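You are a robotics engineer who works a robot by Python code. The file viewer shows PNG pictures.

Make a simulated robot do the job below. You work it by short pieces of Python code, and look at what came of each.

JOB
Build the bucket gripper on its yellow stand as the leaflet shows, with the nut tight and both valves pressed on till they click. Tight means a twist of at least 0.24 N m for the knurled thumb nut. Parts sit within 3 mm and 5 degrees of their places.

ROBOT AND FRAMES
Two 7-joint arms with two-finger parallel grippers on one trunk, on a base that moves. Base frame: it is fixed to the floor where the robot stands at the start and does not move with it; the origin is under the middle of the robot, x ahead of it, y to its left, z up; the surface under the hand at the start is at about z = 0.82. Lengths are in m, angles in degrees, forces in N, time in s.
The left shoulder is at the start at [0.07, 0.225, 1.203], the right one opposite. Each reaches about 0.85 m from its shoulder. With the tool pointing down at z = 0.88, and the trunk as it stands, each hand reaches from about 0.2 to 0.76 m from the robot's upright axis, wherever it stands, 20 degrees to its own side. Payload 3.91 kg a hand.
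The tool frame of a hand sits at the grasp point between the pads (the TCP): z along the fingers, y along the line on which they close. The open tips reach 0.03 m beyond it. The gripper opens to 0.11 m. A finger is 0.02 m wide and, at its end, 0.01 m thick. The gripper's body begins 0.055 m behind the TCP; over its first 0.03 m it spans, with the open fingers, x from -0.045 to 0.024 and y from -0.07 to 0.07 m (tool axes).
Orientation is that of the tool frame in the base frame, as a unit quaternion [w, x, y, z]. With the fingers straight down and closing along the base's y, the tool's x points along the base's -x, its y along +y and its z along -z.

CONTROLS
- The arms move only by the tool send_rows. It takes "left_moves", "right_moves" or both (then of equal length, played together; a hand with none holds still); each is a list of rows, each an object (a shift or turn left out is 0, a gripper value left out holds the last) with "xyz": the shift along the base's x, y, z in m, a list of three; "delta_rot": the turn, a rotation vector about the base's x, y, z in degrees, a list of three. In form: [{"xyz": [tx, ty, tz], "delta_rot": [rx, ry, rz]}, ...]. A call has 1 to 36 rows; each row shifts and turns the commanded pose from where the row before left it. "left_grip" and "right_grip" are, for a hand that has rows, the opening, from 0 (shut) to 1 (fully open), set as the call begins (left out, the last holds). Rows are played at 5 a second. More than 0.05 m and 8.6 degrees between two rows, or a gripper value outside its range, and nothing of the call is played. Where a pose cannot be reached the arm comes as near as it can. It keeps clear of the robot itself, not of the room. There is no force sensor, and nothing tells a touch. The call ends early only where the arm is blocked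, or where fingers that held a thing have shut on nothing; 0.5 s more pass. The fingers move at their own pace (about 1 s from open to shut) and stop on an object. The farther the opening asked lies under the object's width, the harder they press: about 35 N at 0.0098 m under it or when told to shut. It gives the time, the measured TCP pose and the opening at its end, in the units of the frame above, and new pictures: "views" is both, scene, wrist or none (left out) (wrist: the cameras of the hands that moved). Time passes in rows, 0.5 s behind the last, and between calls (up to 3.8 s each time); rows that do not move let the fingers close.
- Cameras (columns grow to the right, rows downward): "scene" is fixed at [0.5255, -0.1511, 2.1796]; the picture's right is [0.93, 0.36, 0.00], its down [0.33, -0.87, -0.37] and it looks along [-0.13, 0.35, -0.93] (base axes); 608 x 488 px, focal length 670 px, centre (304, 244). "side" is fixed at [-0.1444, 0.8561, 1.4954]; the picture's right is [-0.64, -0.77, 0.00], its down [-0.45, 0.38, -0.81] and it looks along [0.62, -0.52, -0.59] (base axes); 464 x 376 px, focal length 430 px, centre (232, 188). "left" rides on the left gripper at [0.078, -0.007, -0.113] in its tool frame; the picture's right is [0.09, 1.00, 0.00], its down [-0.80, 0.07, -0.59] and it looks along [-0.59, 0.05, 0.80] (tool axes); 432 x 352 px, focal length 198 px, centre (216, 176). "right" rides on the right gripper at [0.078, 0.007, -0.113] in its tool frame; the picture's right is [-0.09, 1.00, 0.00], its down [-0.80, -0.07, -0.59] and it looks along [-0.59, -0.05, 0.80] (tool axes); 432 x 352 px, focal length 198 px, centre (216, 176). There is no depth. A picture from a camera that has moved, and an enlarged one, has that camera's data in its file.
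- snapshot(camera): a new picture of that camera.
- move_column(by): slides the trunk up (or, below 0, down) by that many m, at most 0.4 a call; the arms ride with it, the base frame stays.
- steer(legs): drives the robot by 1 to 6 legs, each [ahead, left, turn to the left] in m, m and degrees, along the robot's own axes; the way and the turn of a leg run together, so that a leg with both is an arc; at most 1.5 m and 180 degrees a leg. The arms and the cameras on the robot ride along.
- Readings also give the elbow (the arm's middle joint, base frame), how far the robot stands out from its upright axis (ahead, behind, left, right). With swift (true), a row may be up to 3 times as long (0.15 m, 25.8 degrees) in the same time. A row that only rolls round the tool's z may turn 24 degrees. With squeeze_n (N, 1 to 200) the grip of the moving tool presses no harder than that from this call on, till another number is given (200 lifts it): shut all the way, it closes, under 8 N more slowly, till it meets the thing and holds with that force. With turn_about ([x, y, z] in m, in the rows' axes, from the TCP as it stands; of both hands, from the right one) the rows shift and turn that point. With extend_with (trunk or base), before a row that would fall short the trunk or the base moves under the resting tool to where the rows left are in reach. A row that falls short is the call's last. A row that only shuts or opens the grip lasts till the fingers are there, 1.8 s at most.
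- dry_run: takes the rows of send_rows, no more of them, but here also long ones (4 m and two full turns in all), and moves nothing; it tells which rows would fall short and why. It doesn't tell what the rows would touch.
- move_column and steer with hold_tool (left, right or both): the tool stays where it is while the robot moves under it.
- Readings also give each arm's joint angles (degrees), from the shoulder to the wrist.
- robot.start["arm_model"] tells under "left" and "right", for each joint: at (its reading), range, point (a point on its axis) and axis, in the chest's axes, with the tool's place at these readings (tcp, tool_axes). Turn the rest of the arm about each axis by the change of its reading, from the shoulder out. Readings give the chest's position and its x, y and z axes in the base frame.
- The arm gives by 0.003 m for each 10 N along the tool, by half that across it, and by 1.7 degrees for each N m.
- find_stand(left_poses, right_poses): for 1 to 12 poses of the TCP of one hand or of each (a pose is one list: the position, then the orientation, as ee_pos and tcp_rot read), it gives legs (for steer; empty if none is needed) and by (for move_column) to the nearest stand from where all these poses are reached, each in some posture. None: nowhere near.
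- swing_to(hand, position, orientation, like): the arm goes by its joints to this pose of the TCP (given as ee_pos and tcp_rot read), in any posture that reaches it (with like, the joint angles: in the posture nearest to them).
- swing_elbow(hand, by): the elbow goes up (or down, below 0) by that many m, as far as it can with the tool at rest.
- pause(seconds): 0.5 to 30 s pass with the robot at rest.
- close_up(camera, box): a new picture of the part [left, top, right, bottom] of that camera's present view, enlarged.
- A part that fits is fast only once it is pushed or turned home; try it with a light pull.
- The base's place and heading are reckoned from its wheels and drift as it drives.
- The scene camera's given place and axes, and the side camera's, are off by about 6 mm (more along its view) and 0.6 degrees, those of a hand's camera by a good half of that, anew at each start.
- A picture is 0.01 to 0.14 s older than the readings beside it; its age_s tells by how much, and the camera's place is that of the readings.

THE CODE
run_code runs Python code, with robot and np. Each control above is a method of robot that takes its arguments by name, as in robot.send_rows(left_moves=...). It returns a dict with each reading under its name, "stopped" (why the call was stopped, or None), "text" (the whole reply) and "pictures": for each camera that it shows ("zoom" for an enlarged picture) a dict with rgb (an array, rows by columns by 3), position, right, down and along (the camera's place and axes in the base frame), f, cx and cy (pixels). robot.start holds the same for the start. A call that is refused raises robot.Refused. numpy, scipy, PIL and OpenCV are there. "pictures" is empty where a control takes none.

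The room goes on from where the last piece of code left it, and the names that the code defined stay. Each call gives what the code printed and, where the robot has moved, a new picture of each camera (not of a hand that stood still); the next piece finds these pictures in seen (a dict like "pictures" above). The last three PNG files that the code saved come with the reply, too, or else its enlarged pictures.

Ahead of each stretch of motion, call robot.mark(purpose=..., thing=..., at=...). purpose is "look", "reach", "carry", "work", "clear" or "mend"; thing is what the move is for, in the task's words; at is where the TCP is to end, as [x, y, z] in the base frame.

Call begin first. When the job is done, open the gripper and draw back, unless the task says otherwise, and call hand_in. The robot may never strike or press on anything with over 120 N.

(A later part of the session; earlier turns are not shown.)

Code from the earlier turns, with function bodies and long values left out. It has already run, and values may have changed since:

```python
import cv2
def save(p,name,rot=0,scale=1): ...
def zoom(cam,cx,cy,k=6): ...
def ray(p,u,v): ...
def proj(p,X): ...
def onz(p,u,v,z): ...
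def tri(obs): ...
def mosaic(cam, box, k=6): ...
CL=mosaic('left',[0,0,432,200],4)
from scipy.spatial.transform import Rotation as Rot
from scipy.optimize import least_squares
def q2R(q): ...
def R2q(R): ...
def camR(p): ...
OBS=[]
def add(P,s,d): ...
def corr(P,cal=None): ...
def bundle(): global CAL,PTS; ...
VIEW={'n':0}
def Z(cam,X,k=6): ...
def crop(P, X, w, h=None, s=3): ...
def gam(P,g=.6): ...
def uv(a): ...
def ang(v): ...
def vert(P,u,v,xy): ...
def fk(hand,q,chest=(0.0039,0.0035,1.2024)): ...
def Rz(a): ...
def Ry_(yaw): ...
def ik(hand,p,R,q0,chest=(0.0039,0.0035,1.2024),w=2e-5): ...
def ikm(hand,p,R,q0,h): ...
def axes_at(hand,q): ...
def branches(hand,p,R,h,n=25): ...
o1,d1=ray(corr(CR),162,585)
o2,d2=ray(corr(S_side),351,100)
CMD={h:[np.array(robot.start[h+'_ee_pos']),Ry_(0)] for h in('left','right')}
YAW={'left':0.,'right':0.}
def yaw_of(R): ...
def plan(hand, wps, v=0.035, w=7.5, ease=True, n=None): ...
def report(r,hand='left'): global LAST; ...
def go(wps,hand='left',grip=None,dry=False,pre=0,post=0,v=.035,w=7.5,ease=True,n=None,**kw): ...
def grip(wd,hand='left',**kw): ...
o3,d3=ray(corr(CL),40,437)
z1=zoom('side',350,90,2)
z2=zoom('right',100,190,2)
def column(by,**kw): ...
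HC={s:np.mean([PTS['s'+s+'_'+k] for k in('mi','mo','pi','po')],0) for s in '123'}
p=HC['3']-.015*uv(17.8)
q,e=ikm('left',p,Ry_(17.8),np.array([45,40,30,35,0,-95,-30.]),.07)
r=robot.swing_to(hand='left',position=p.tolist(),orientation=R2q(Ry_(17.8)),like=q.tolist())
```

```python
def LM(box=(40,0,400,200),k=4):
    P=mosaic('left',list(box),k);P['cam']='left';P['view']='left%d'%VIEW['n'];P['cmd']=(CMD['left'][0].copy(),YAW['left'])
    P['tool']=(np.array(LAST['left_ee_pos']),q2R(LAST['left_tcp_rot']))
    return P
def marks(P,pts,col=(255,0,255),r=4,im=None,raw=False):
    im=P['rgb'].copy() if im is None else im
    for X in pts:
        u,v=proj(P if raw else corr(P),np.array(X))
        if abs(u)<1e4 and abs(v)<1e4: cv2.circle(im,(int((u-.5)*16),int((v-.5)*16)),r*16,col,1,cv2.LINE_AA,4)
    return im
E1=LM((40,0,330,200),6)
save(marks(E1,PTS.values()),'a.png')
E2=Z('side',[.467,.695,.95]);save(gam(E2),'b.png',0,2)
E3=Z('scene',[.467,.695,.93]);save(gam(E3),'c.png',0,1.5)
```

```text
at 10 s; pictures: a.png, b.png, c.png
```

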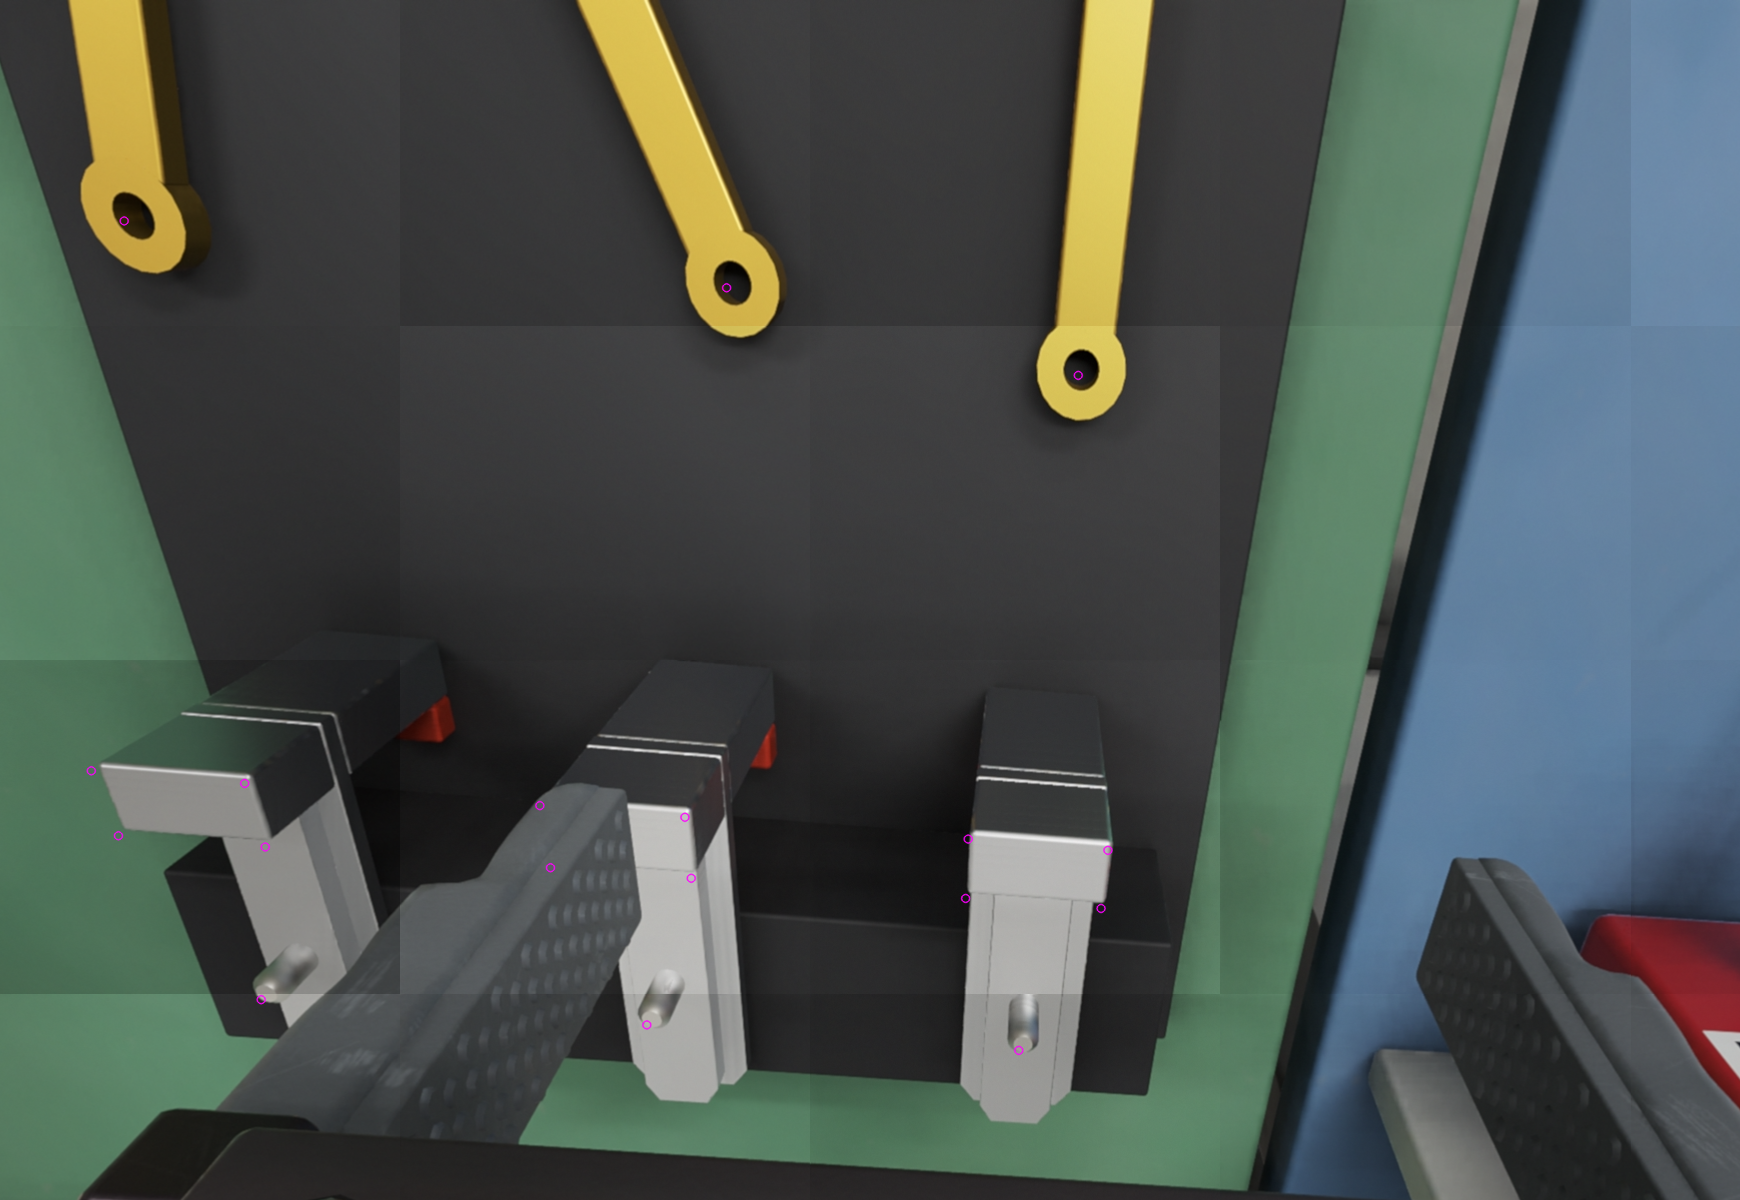

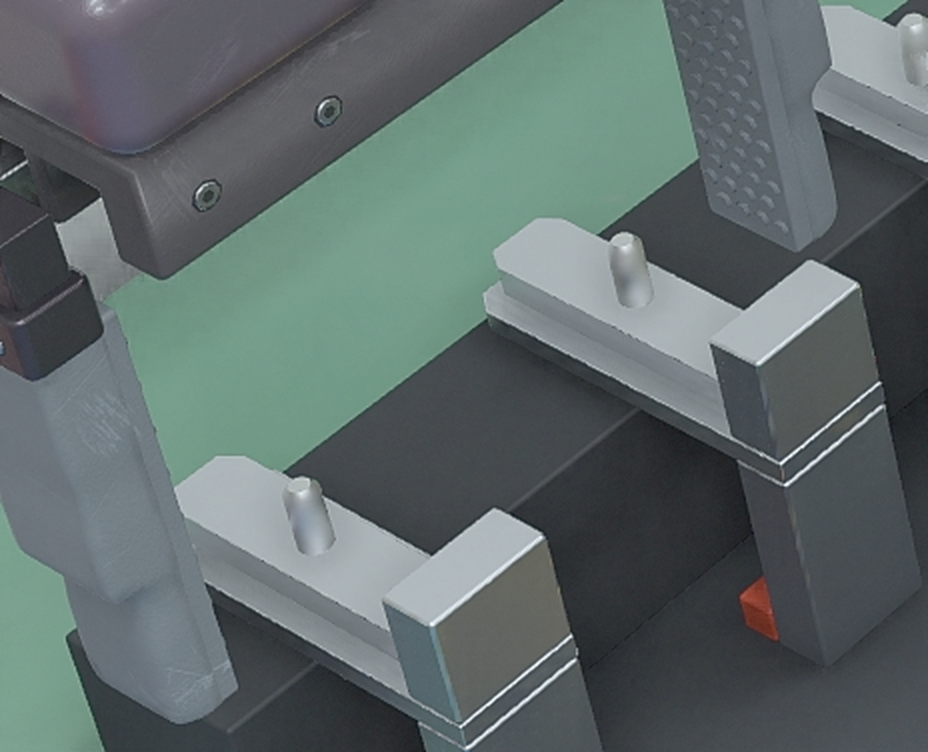

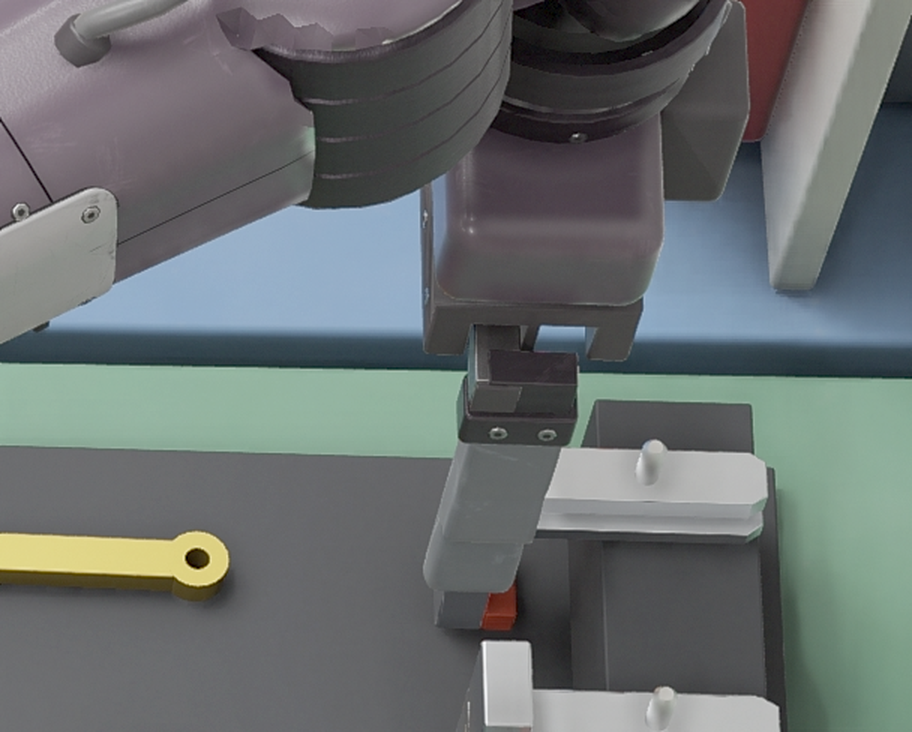

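```python
def T_(R,p):
    T=np.eye(4);T[:3,:3]=R;T[:3,3]=p;return T
def Tv(x): return T_(cv2.Rodrigues(np.array(x[3:6],float))[0],x[:3])
def vT(T): return np.concatenate([T[:3,3],Rot.from_matrix(T[:3,:3]).as_rotvec()])
inv=np.linalg.inv
def app(T,X): return np.array(X)@T[:3,:3].T+T[:3,3]
def camT(P): return T_(camR(P),P['position'])
def withT(P,T):
    Q=dict(P);Q['position']=T[:3,3];Q['right'],Q['down'],Q['along']=T[:3,:3].T;return Q
X0=inv(T_(E1['tool'][1],E1['tool'][0]))@camT(E1)
X0b=inv(T_(q2R(robot.start['left_tcp_rot']),robot.start['left_ee_pos']))@camT(CL)
print(vT(X0),vT(X0b)); X0=X0@Tv(vT(inv(X0)@X0b)/2)
add(E1,1,dict(l1b=(133,216),l2b=(732,283),l3b=(1081,370),s1_mo=(101,765),s1_po=(250,775),s1_pi=(271,839),s1_mi=(126,828),s2_po=(690,808),s2_pi=(696,871),s3_mo=(972,831),s3_po=(1111,841),s3_pi=(1105,902),s3_mi=(969,892),s3p=(1022,1043),s2p=(652,1019),s1p=(268,993)))
# vision frame: every view has a free pose
VT={o[0]['view']:camT(corr(o[0])) for o in OBS}
def bundle2():
    global PTS,VT
    names=sorted({o[1] for o in OBS}); idx={n:i for i,n in enumerate(names)}; vs=sorted(VT)
    groups={}
    for o in OBS: groups.setdefault(id(o[0]),[o[0],[],[]]); groups[id(o[0])][1].append(idx[o[1]]); groups[id(o[0])][2].append(o[2:4])
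    lev=[[idx[n] for n in names if n[0] in 'WNS' and '_' in n],[idx[n] for n in names if n[0]=='l'],[idx[n] for n in names if n[0]=='s' and '_' in n],[idx['v1'],idx['v2']]]
    nv=6*len(vs)
    def f(x):
        Ts={v:VT[v]@Tv(x[6*i:6*i+6]) for i,v in enumerate(vs)};X=x[nv:].reshape(-1,3)
        r=[((proj(withT(P,Ts[P['view']]),X[ii])-np.array(uv_))/0.7).ravel() for P,ii,uv_ in groups.values()]
        r.append(x[:nv]/.003)
        for g in lev: r.append((X[g,2]-X[g,2].mean())/.0001)
        return np.concatenate(r)
    s=least_squares(f,np.concatenate([np.zeros(nv),np.array([PTS[n] for n in names]).ravel()]),loss='soft_l1',x_scale=.001)
    VT={v:VT[v]@Tv(s.x[6*i:6*i+6]) for i,v in enumerate(vs)};PTS=dict(zip(names,s.x[nv:].reshape(-1,3)))
    print('rms',np.sqrt(np.mean(s.fun**2))*.7)
bundle2()
HE=X0.copy();G=np.eye(4)
def corr(P,cal=None):
    if P['cam'] in('scene','side'): return withT(P,VT[P['cam']+'0'])
    if P['view'] in VT: return withT(P,VT[P['view']])
    return withT(P,inv(G)@camT(P)@inv(X0)@HE)
CL['cmd']=(np.array(robot.start['left_ee_pos']),0.)
HV=[CL,E1]
FING=np.array([[.0098,-.055,.03],[-.0098,-.055,.03],[.0098,.055,.03],[-.0098,.055,.03]]);FUV=np.array([(626,790),(641,917),(1454,858),(1417,977)])
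def d6(A,B): return np.concatenate([(A[:3,3]-B[:3,3])*1000,np.degrees(Rot.from_matrix(A[:3,:3]@B[:3,:3].T).as_rotvec())])
def handeye(show=4):
    global HE,G
    def f(x):
        H=X0@Tv(x[:6]);g=Tv(x[6:12]);r=[x[:6]/[.002,.002,.003,.004,.004,.004],x[6:12]/[.003,.003,.003,.0007,.0007,.004]]
        r.append(((proj(withT(E1,H),FING)-FUV)/3).ravel())
        for P in HV:
            T=g@VT[P['view']]@inv(H)
            r.append(d6(T,camT(P)@inv(X0))/[.8,.8,.8,.15,.15,.15])
            r.append(d6(T,T_(Ry_(P['cmd'][1]),P['cmd'][0]))/[1,1,1,.25,.25,.25])
        return np.concatenate(r)
    s=least_squares(f,np.zeros(12),x_scale=.001,loss='soft_l1',f_scale=2);HE=X0@Tv(s.x[:6]);G=Tv(s.x[6:])
    print('HE',s.x[:3]*1000,np.degrees(s.x[3:6]),'G',s.x[6:9]*1000,np.degrees(s.x[9:]),'fing',(s.fun[12:20]*3).round(1))
    for P in HV[-show:]:
        T=G@VT[P['view']]@inv(HE);print(P['view'],'true-read',d6(T,camT(P)@inv(X0)).round(2),'true-cmd',d6(T,T_(Ry_(P['cmd'][1]),P['cmd'][0])).round(2))
handeye()
def toolV(P): return VT[P['view']]@inv(HE)
print(proj(corr(E2),app(toolV(E1),FING))*2)
rail=np.array([PTS[k] for k in PTS if k[0] in 'WNS' and '_' in k]); C=rail.mean(0); print('centre',C)
HC={s:np.mean([PTS['s'+s+'_'+k] for k in('mi','mo','pi','po')],0) for s in '123'}
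for s in '123': print(HC[s],ang(PTS['s'+s+'p']-HC[s]))
print(ang(HC['3']-HC['1'])-90)
Q=corr(E1);a=(onz(Q,994,895,.8855)+onz(Q,1072,901,.8855))/2;b=(onz(Q,979,1101,.8855)+onz(Q,1050,1106,.8855))/2;print(ang(b-a),np.linalg.norm(onz(Q,994,895,.8855)-onz(Q,1072,901,.8855)))
```

```text
[ 0.0789 -0.0086 -0.1132 -0.5156 -0.4718  1.4286] [ 0.078  -0.0069 -0.113  -0.515  -0.4686  1.4283]
rms 0.5164825438417394
HE [ 1.4946  1.5082 -0.4242] [0.1381 0.361  0.0212] G [ 0.5536 -0.2116 -1.0283] [-0.0173  0.0059  0.0712] fing [-0.5 -1.7  1.7  3.   0.8 -1.7 -1.5  1.4]
left0 true-read [-0.37 -0.24 -0.68  0.08 -0.03  0.02] true-cmd [-0.06  0.73 -0.87  0.   -0.07  0.05]
left3 true-read [ 0.64 -0.27  0.63 -0.01  0.05 -0.03] true-cmd [-0.37  0.11  1.12 -0.08  0.31  0.08]
[[798.0085 251.1416]
 [710.0506 207.4974]
 [243.3416 683.5659]
 [152.8287 630.6815]]
centre [0.3738 0.3288 0.9128]
[0.5247 0.5668 0.9003] 18.14314167897459
[0.5031 0.6331 0.9003] 18.034210987317696
[0.4815 0.6995 0.9003] 17.661058802829952
18.031087518797364
17.850220781222944 0.014641264362460337
at 10 s; pictures: none, as the robot has not moved
```

```python
X0=X0b.copy()
r=robot.snapshot(camera='left');print(r.keys(),r['text']);print(r['pictures']['left']['position'],E1['position'],seen['left']['position'])
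handeye()
print(proj(corr(E2),app(toolV(E1),FING))*2)
print(d6(camT(E1)@inv(X0),T_(Ry_(17.8),E1['cmd'][0])))
print(d6(toolV(E1),T_(Ry_(17.8),E1['cmd'][0])))
g=HC['3'].copy();g[2]=.906
go([(g,17.9)],dry=True)
```

```text
dict_keys(['stopped', 'text', 'taken', 'pictures']) taken
[0.3945 0.6636 1.079 ] [0.3945 0.6636 1.079 ] [0.3945 0.6636 1.079 ]
HE [ 0.6148  1.303  -0.7738] [0.1246 0.3321 0.0349] G [ 0.337  -0.6473 -0.942 ] [-0.0163  0.0048  0.0507] fing [-0.7 -1.8  1.6  3.1  0.8 -1.8 -1.5  1.4]
left0 true-read [-0.2   0.15 -0.76  0.09 -0.02  0.02] true-cmd [-0.2   0.15 -0.76 -0.02 -0.13  0.02]
left3 true-read [ 0.6   0.12  0.56 -0.    0.07 -0.02] true-cmd [-0.4  -0.51  1.25 -0.08  0.25  0.06]
[[798.0723 251.0275]
 [710.0992 207.2861]
 [243.4156 683.6351]
 [152.8821 630.6491]]
[-0.9944 -0.6353  0.6876 -0.0796  0.1813  0.0777]
[-0.2003 -0.5522  2.424  -0.0654  0.2449  0.0057]
DRY 4 every row is in reach
at 10 s; pictures: scene, side
```

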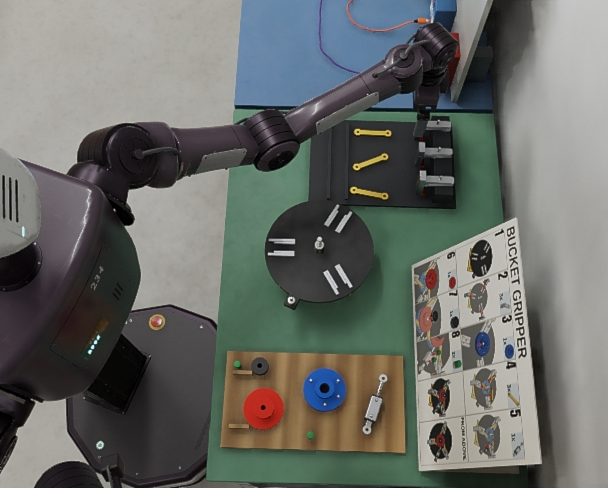

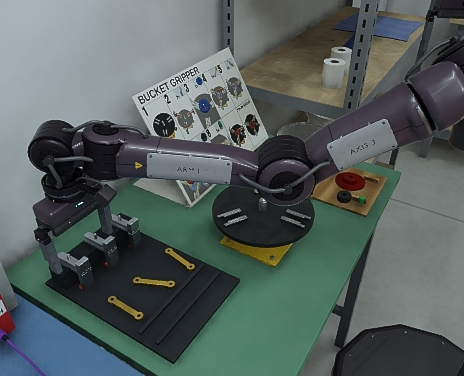

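```python
g=HC['3']+[.0002,.0005,0];g[2]=.904
robot.mark(purpose='reach',thing='jaw slider',at=g.tolist())
go([(g+[0,0,.028],17.9),(g,17.9)],grip=.044,v=.009)
E4=LM((40,0,330,200),6)
save(marks(E4,PTS.values()),'a.png')
```

```text
t 12.6 stop None pos [0.4822 0.7012 0.904 ] err mm [0.5 1.2 0. ] rot err [-0.15  0.21  0.05] open 0.0442 q [48.8, 40.4, 30.0, 26.3, 5.6, -86.2, -36.5] chest [0.0041, 0.0019, 1.2747] base [0.0013, 0.0002, 0.1]
at 13 s; pictures: scene, left, side, a.png
```

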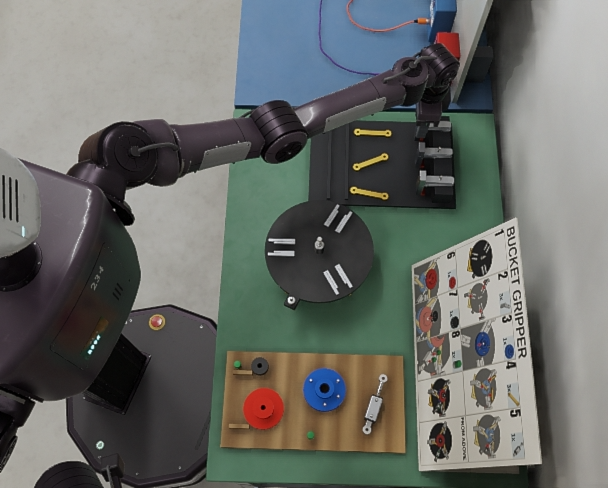

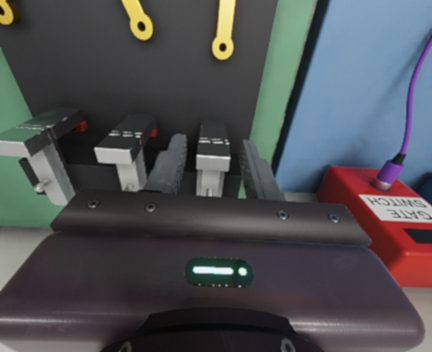

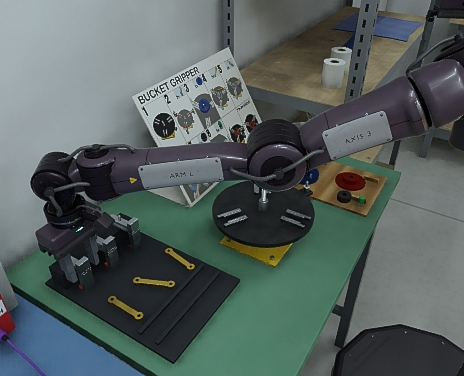

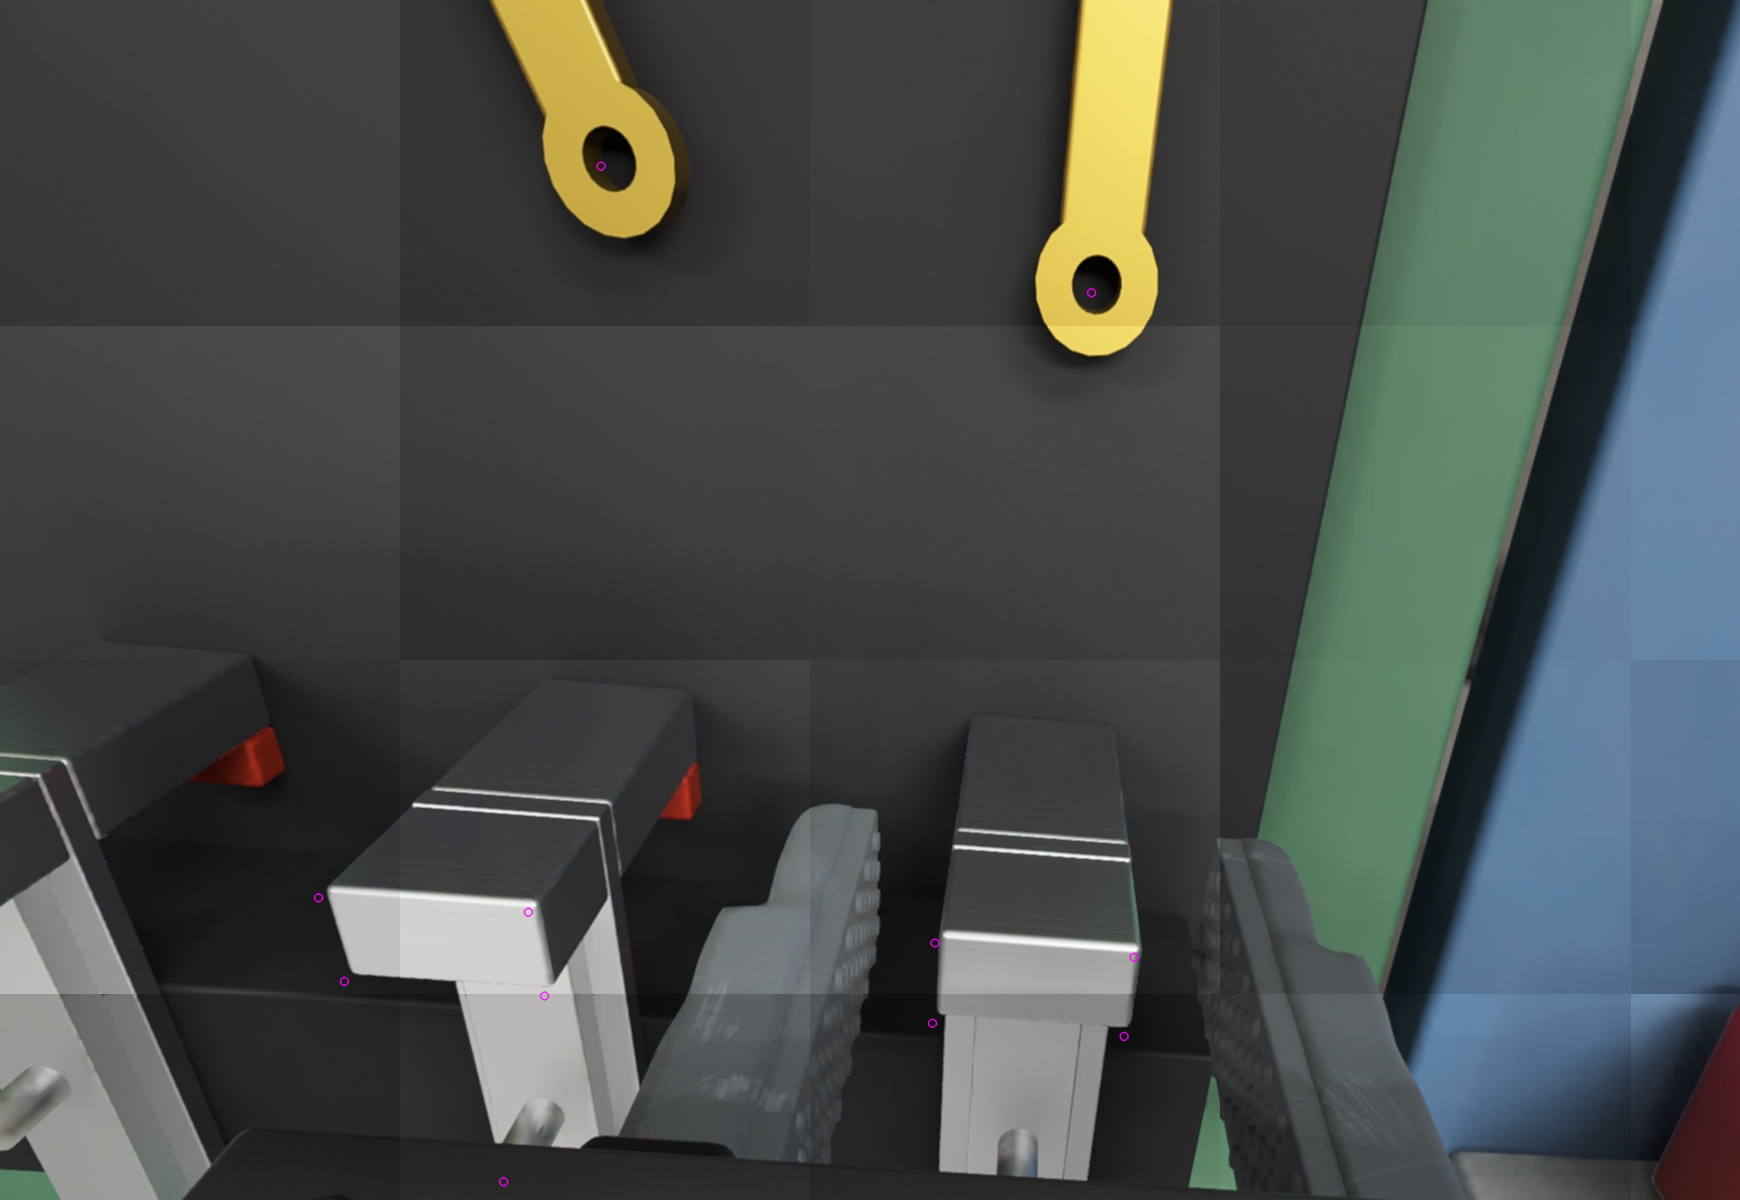

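```python
def pnp(P,d,s=1,he=True,sig=1.2):
    X=np.array([PTS[k] if isinstance(k,str) else k for k in d]);U=np.array(list(d.values()))/s
    VT.pop(P['view'],None);T0=camT(corr(P))@inv(HE)
    f=lambda x:np.concatenate([((proj(withT(P,T0@Tv(x)@HE),X)-U)/sig).ravel(),x/[.0015,.0015,.0015,.003,.003,.003]])
    r=least_squares(f,np.zeros(6),x_scale=.001,loss='soft_l1',f_scale=1.5)
    VT[P['view']]=T0@Tv(r.x)@HE
    print('pnp res',(r.fun[:-6]*sig).round(1))
    T=toolV(P);print('tool',T[:3,3],'vis-cmd',d6(T,T_(Ry_(P['cmd'][1]),P['cmd'][0])).round(2),'vis-camread',d6(T,camT(P)@inv(X0)).round(2),'vis-read',d6(T,T_(P['tool'][1],P['tool'][0])).round(2))
    if he and not any(Q is P for Q in HV): HV.append(P)
    return T
T4=pnp(E4,dict(l2b=(609,159),l3b=(1096.5,284.5),s2_mo=(328,887),s2_po=(539,901),s2_pi=(555,986),s2_mi=(352,972),s3_mo=(942,933),s3_po=(1140,947),s3_pi=(1131,1027),s3_mi=(938,1013)))
SL0=T_(Rz(17.9),HC['3'])   # slider frame: origin at head top centre, x toward the nose
print('slider in tool',(inv(T4)@SL0)[:3,3])
grip(0)
def LZ(u=214,v=150,k=6):
    P=zoom('left',u,v,k);P['cam']='left';P['view']='left%d'%VIEW['n'];P['cmd']=(CMD['left'][0].copy(),YAW['left']);P['tool']=(np.array(LAST['left_ee_pos']),q2R(LAST['left_tcp_rot']));return P
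E5=LM((40,0,330,200),6)
save(marks(E5,PTS.values()),'a.png')
```

```text
pnp res [-0.4 -0.1  0.8  0.8  0.1  0.4 -1.8  0.9 -2.1 -0.2  1.5 -0.7  0.2 -0.3  0.4 -0.1 -0.7 -0.7  1.4  0.1]
tool [0.4819 0.7002 0.906 ] vis-cmd [ 0.21  0.15  2.05 -0.23  0.2  -0.13] vis-camread [ 1.18 -0.48  2.32  0.03 -0.03 -0.06] vis-read [-0.27 -1.04  2.05 -0.09 -0.01 -0.18]
slider in tool [ 0.0006 -0.0005  0.0057]
t 13.9 stop None pos [0.4802 0.7006 0.9046] err mm [-1.5  0.6  0.6] rot err [ 0.02 -0.11  0.05] open 0.0237 q [48.0, 40.1, 30.8, 27.5, 5.7, -86.5, -36.7] chest [0.004, 0.0016, 1.2747] base [0.0013, 0.0002, 0.1]
at 14 s; pictures: scene, left, side, a.png
```

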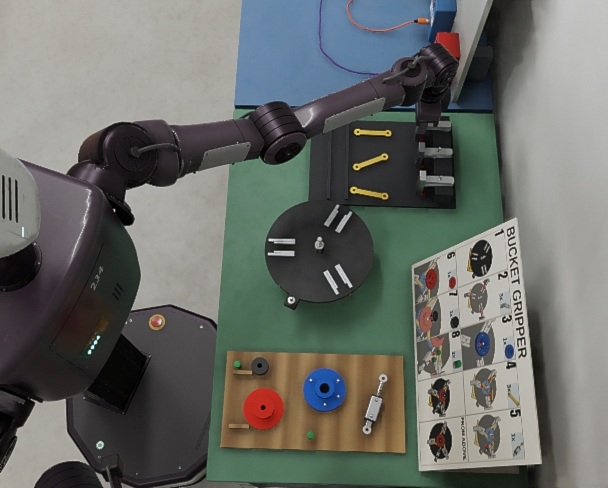

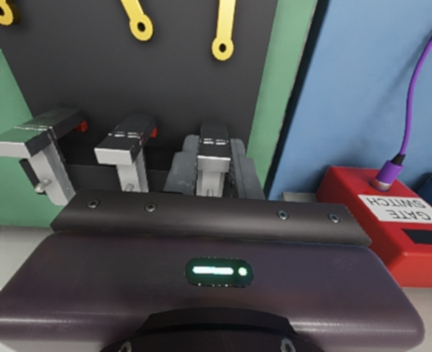

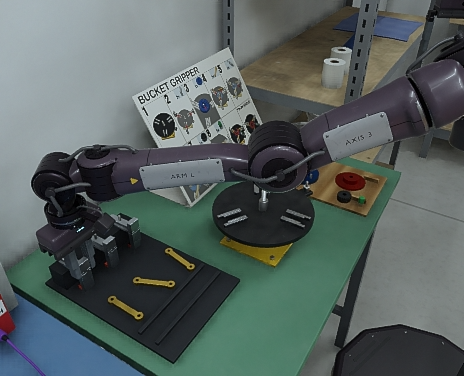

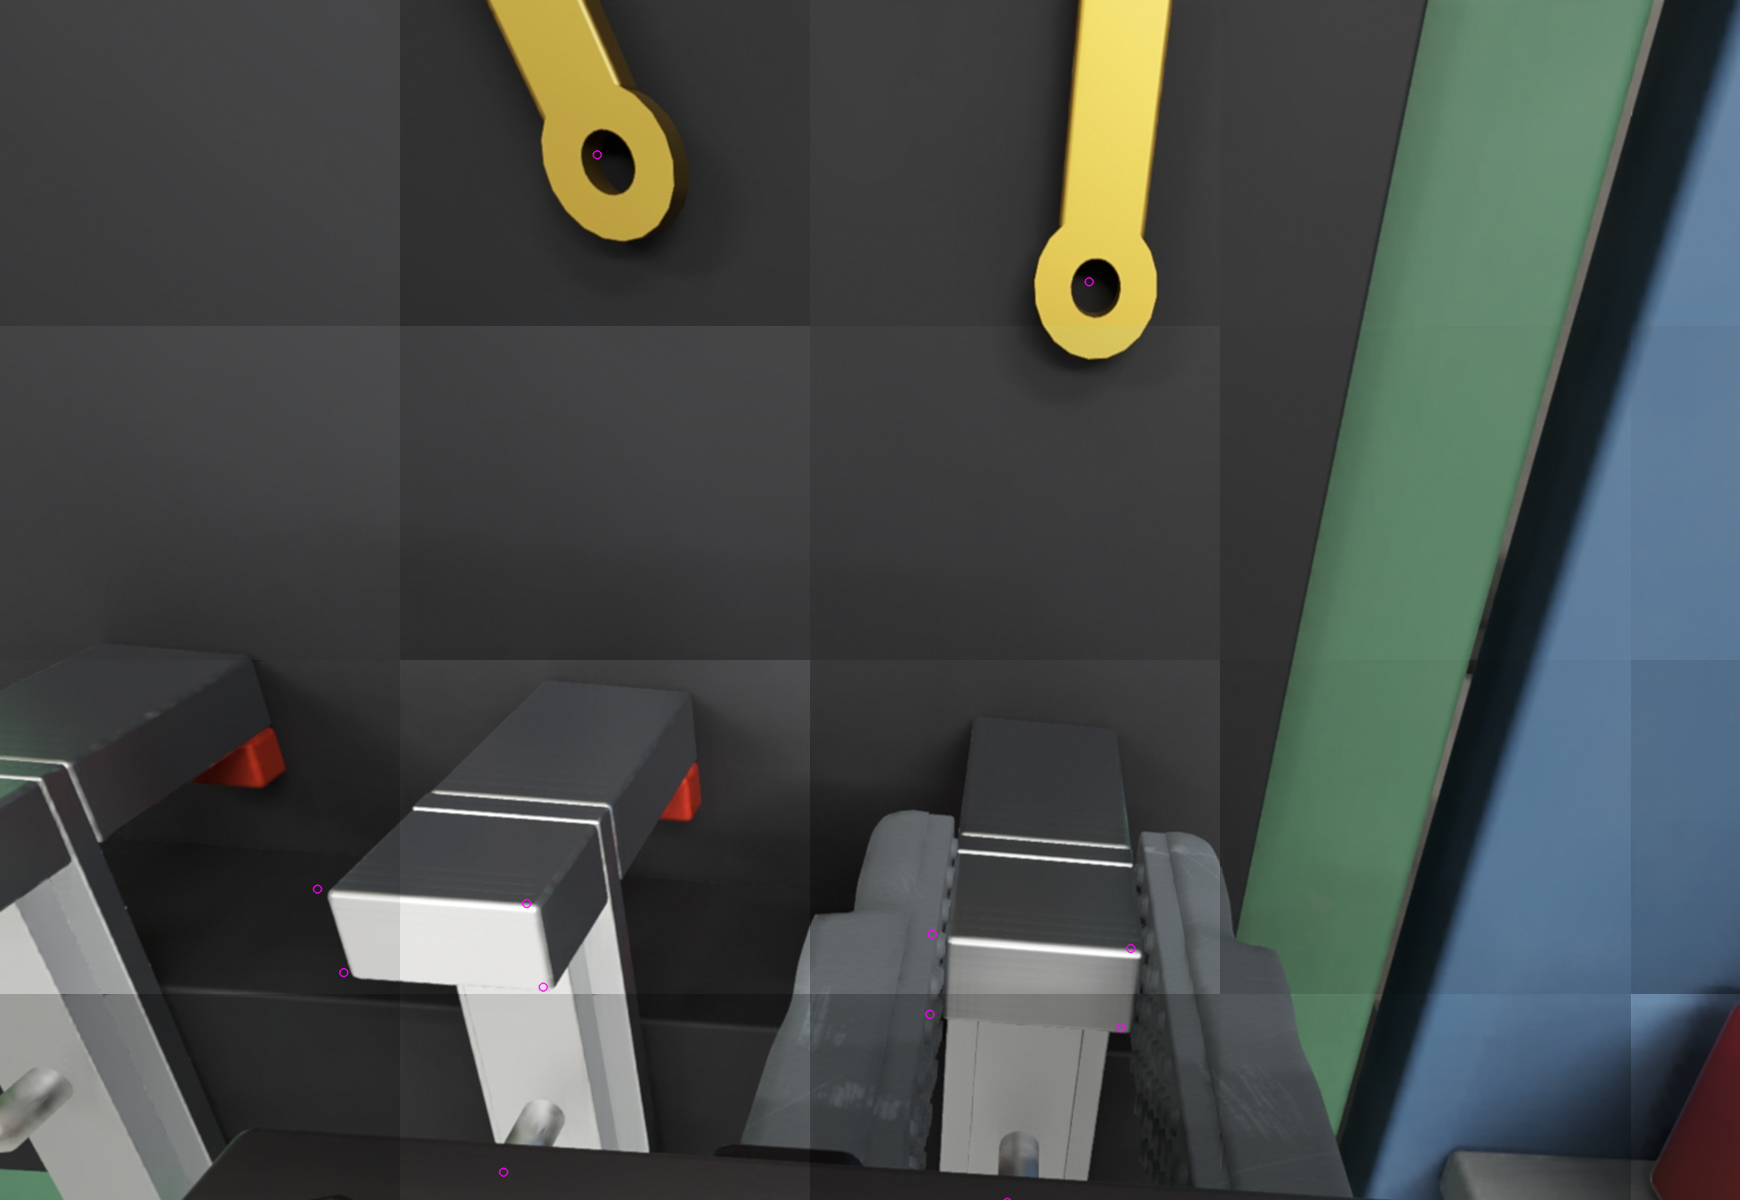

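```python
OFF=np.array([.0002,.0001,.002,0,0,0])  # vision minus commanded (m, deg)
def cmdT(P): return T_(Ry_(P['cmd'][1]),P['cmd'][0])
def corr(P,cal=None):
    if P['cam'] in('scene','side'): return withT(P,VT[P['cam']+'0'])
    if P['view'] in VT: return withT(P,VT[P['view']])
    return withT(P,inv(G)@cmdT(P)@HE)
handeye()
Cz=np.array([C[0],C[1],0]);ZP=.9052
AN,AW,AS=78.72,198.72,-41.28
p=Cz+.178*uv(AN)+[0,0,.9415]
robot.mark(purpose='carry',thing='jaw slider',at=(Cz+.1233*uv(AN)+[0,0,.937]).tolist())
column(.09)
go([(Cz+.2*uv(AN)+[0,0,.95],AN-180+8),(p,AN-180)])
F1=LM((70,30,360,200),6)
save(marks(F1,PTS.values()),'a.png')
F2=Z('side',Cz+.125*uv(AN)+[0,0,.91]);save(gam(F2,.7),'b.png',0,3)
F3=Z('scene',Cz+.11*uv(AN)+[0,0,.91]);F3=crop(F3,Cz+.11*uv(AN)+[0,0,.91],330,380,3);save(F3,'c.png')
```

```text
HE [ 0.6191  1.3617 -0.7833] [0.1449 0.3331 0.0165] G [ 0.3432 -0.8568 -1.2361] [-0.0197  0.0102  0.0796] fing [-0.6 -1.9  1.6  3.   0.8 -1.6 -1.6  1.6]
left0 true-read [-0.28  0.19 -1.13  0.1  -0.03  0.04] true-cmd [-0.28  0.19 -1.13 -0.01 -0.14  0.04]
left3 true-read [ 0.35  0.2   0.16  0.01  0.06 -0.01] true-cmd [-0.65 -0.43  0.85 -0.07  0.24  0.07]
left4 true-read [ 0.72 -0.36  0.75  0.03 -0.04  0.  ] true-cmd [-0.26  0.27  0.47 -0.24  0.2  -0.07]
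t 15.6 stop None pos [0.4812 0.7017 0.9927] err mm [-0.5  1.7 -1.3] rot err [-0.11 -0.02  0.05] open 0.0237 q [48.3, 40.1, 30.6, 27.1, 6.8, -86.3, -37.8] chest [0.0049, 0.0011, 1.3644] base [0.0013, 0.0002, 0.1]
t 20.0 stop None pos [0.4093 0.5036 0.9435] err mm [0.7 0.2 2. ] rot err [-0.02 -0.16 -0.  ] open 0.0237 q [17.7, 4.3, 54.8, 86.5, -49.9, -105.5, -106.5] chest [0.0034, -0.0, 1.3635] base [0.0013, 0.0002, 0.1]
at 20 s; pictures: scene, right, left, side, a.png, b.png, c.png
```

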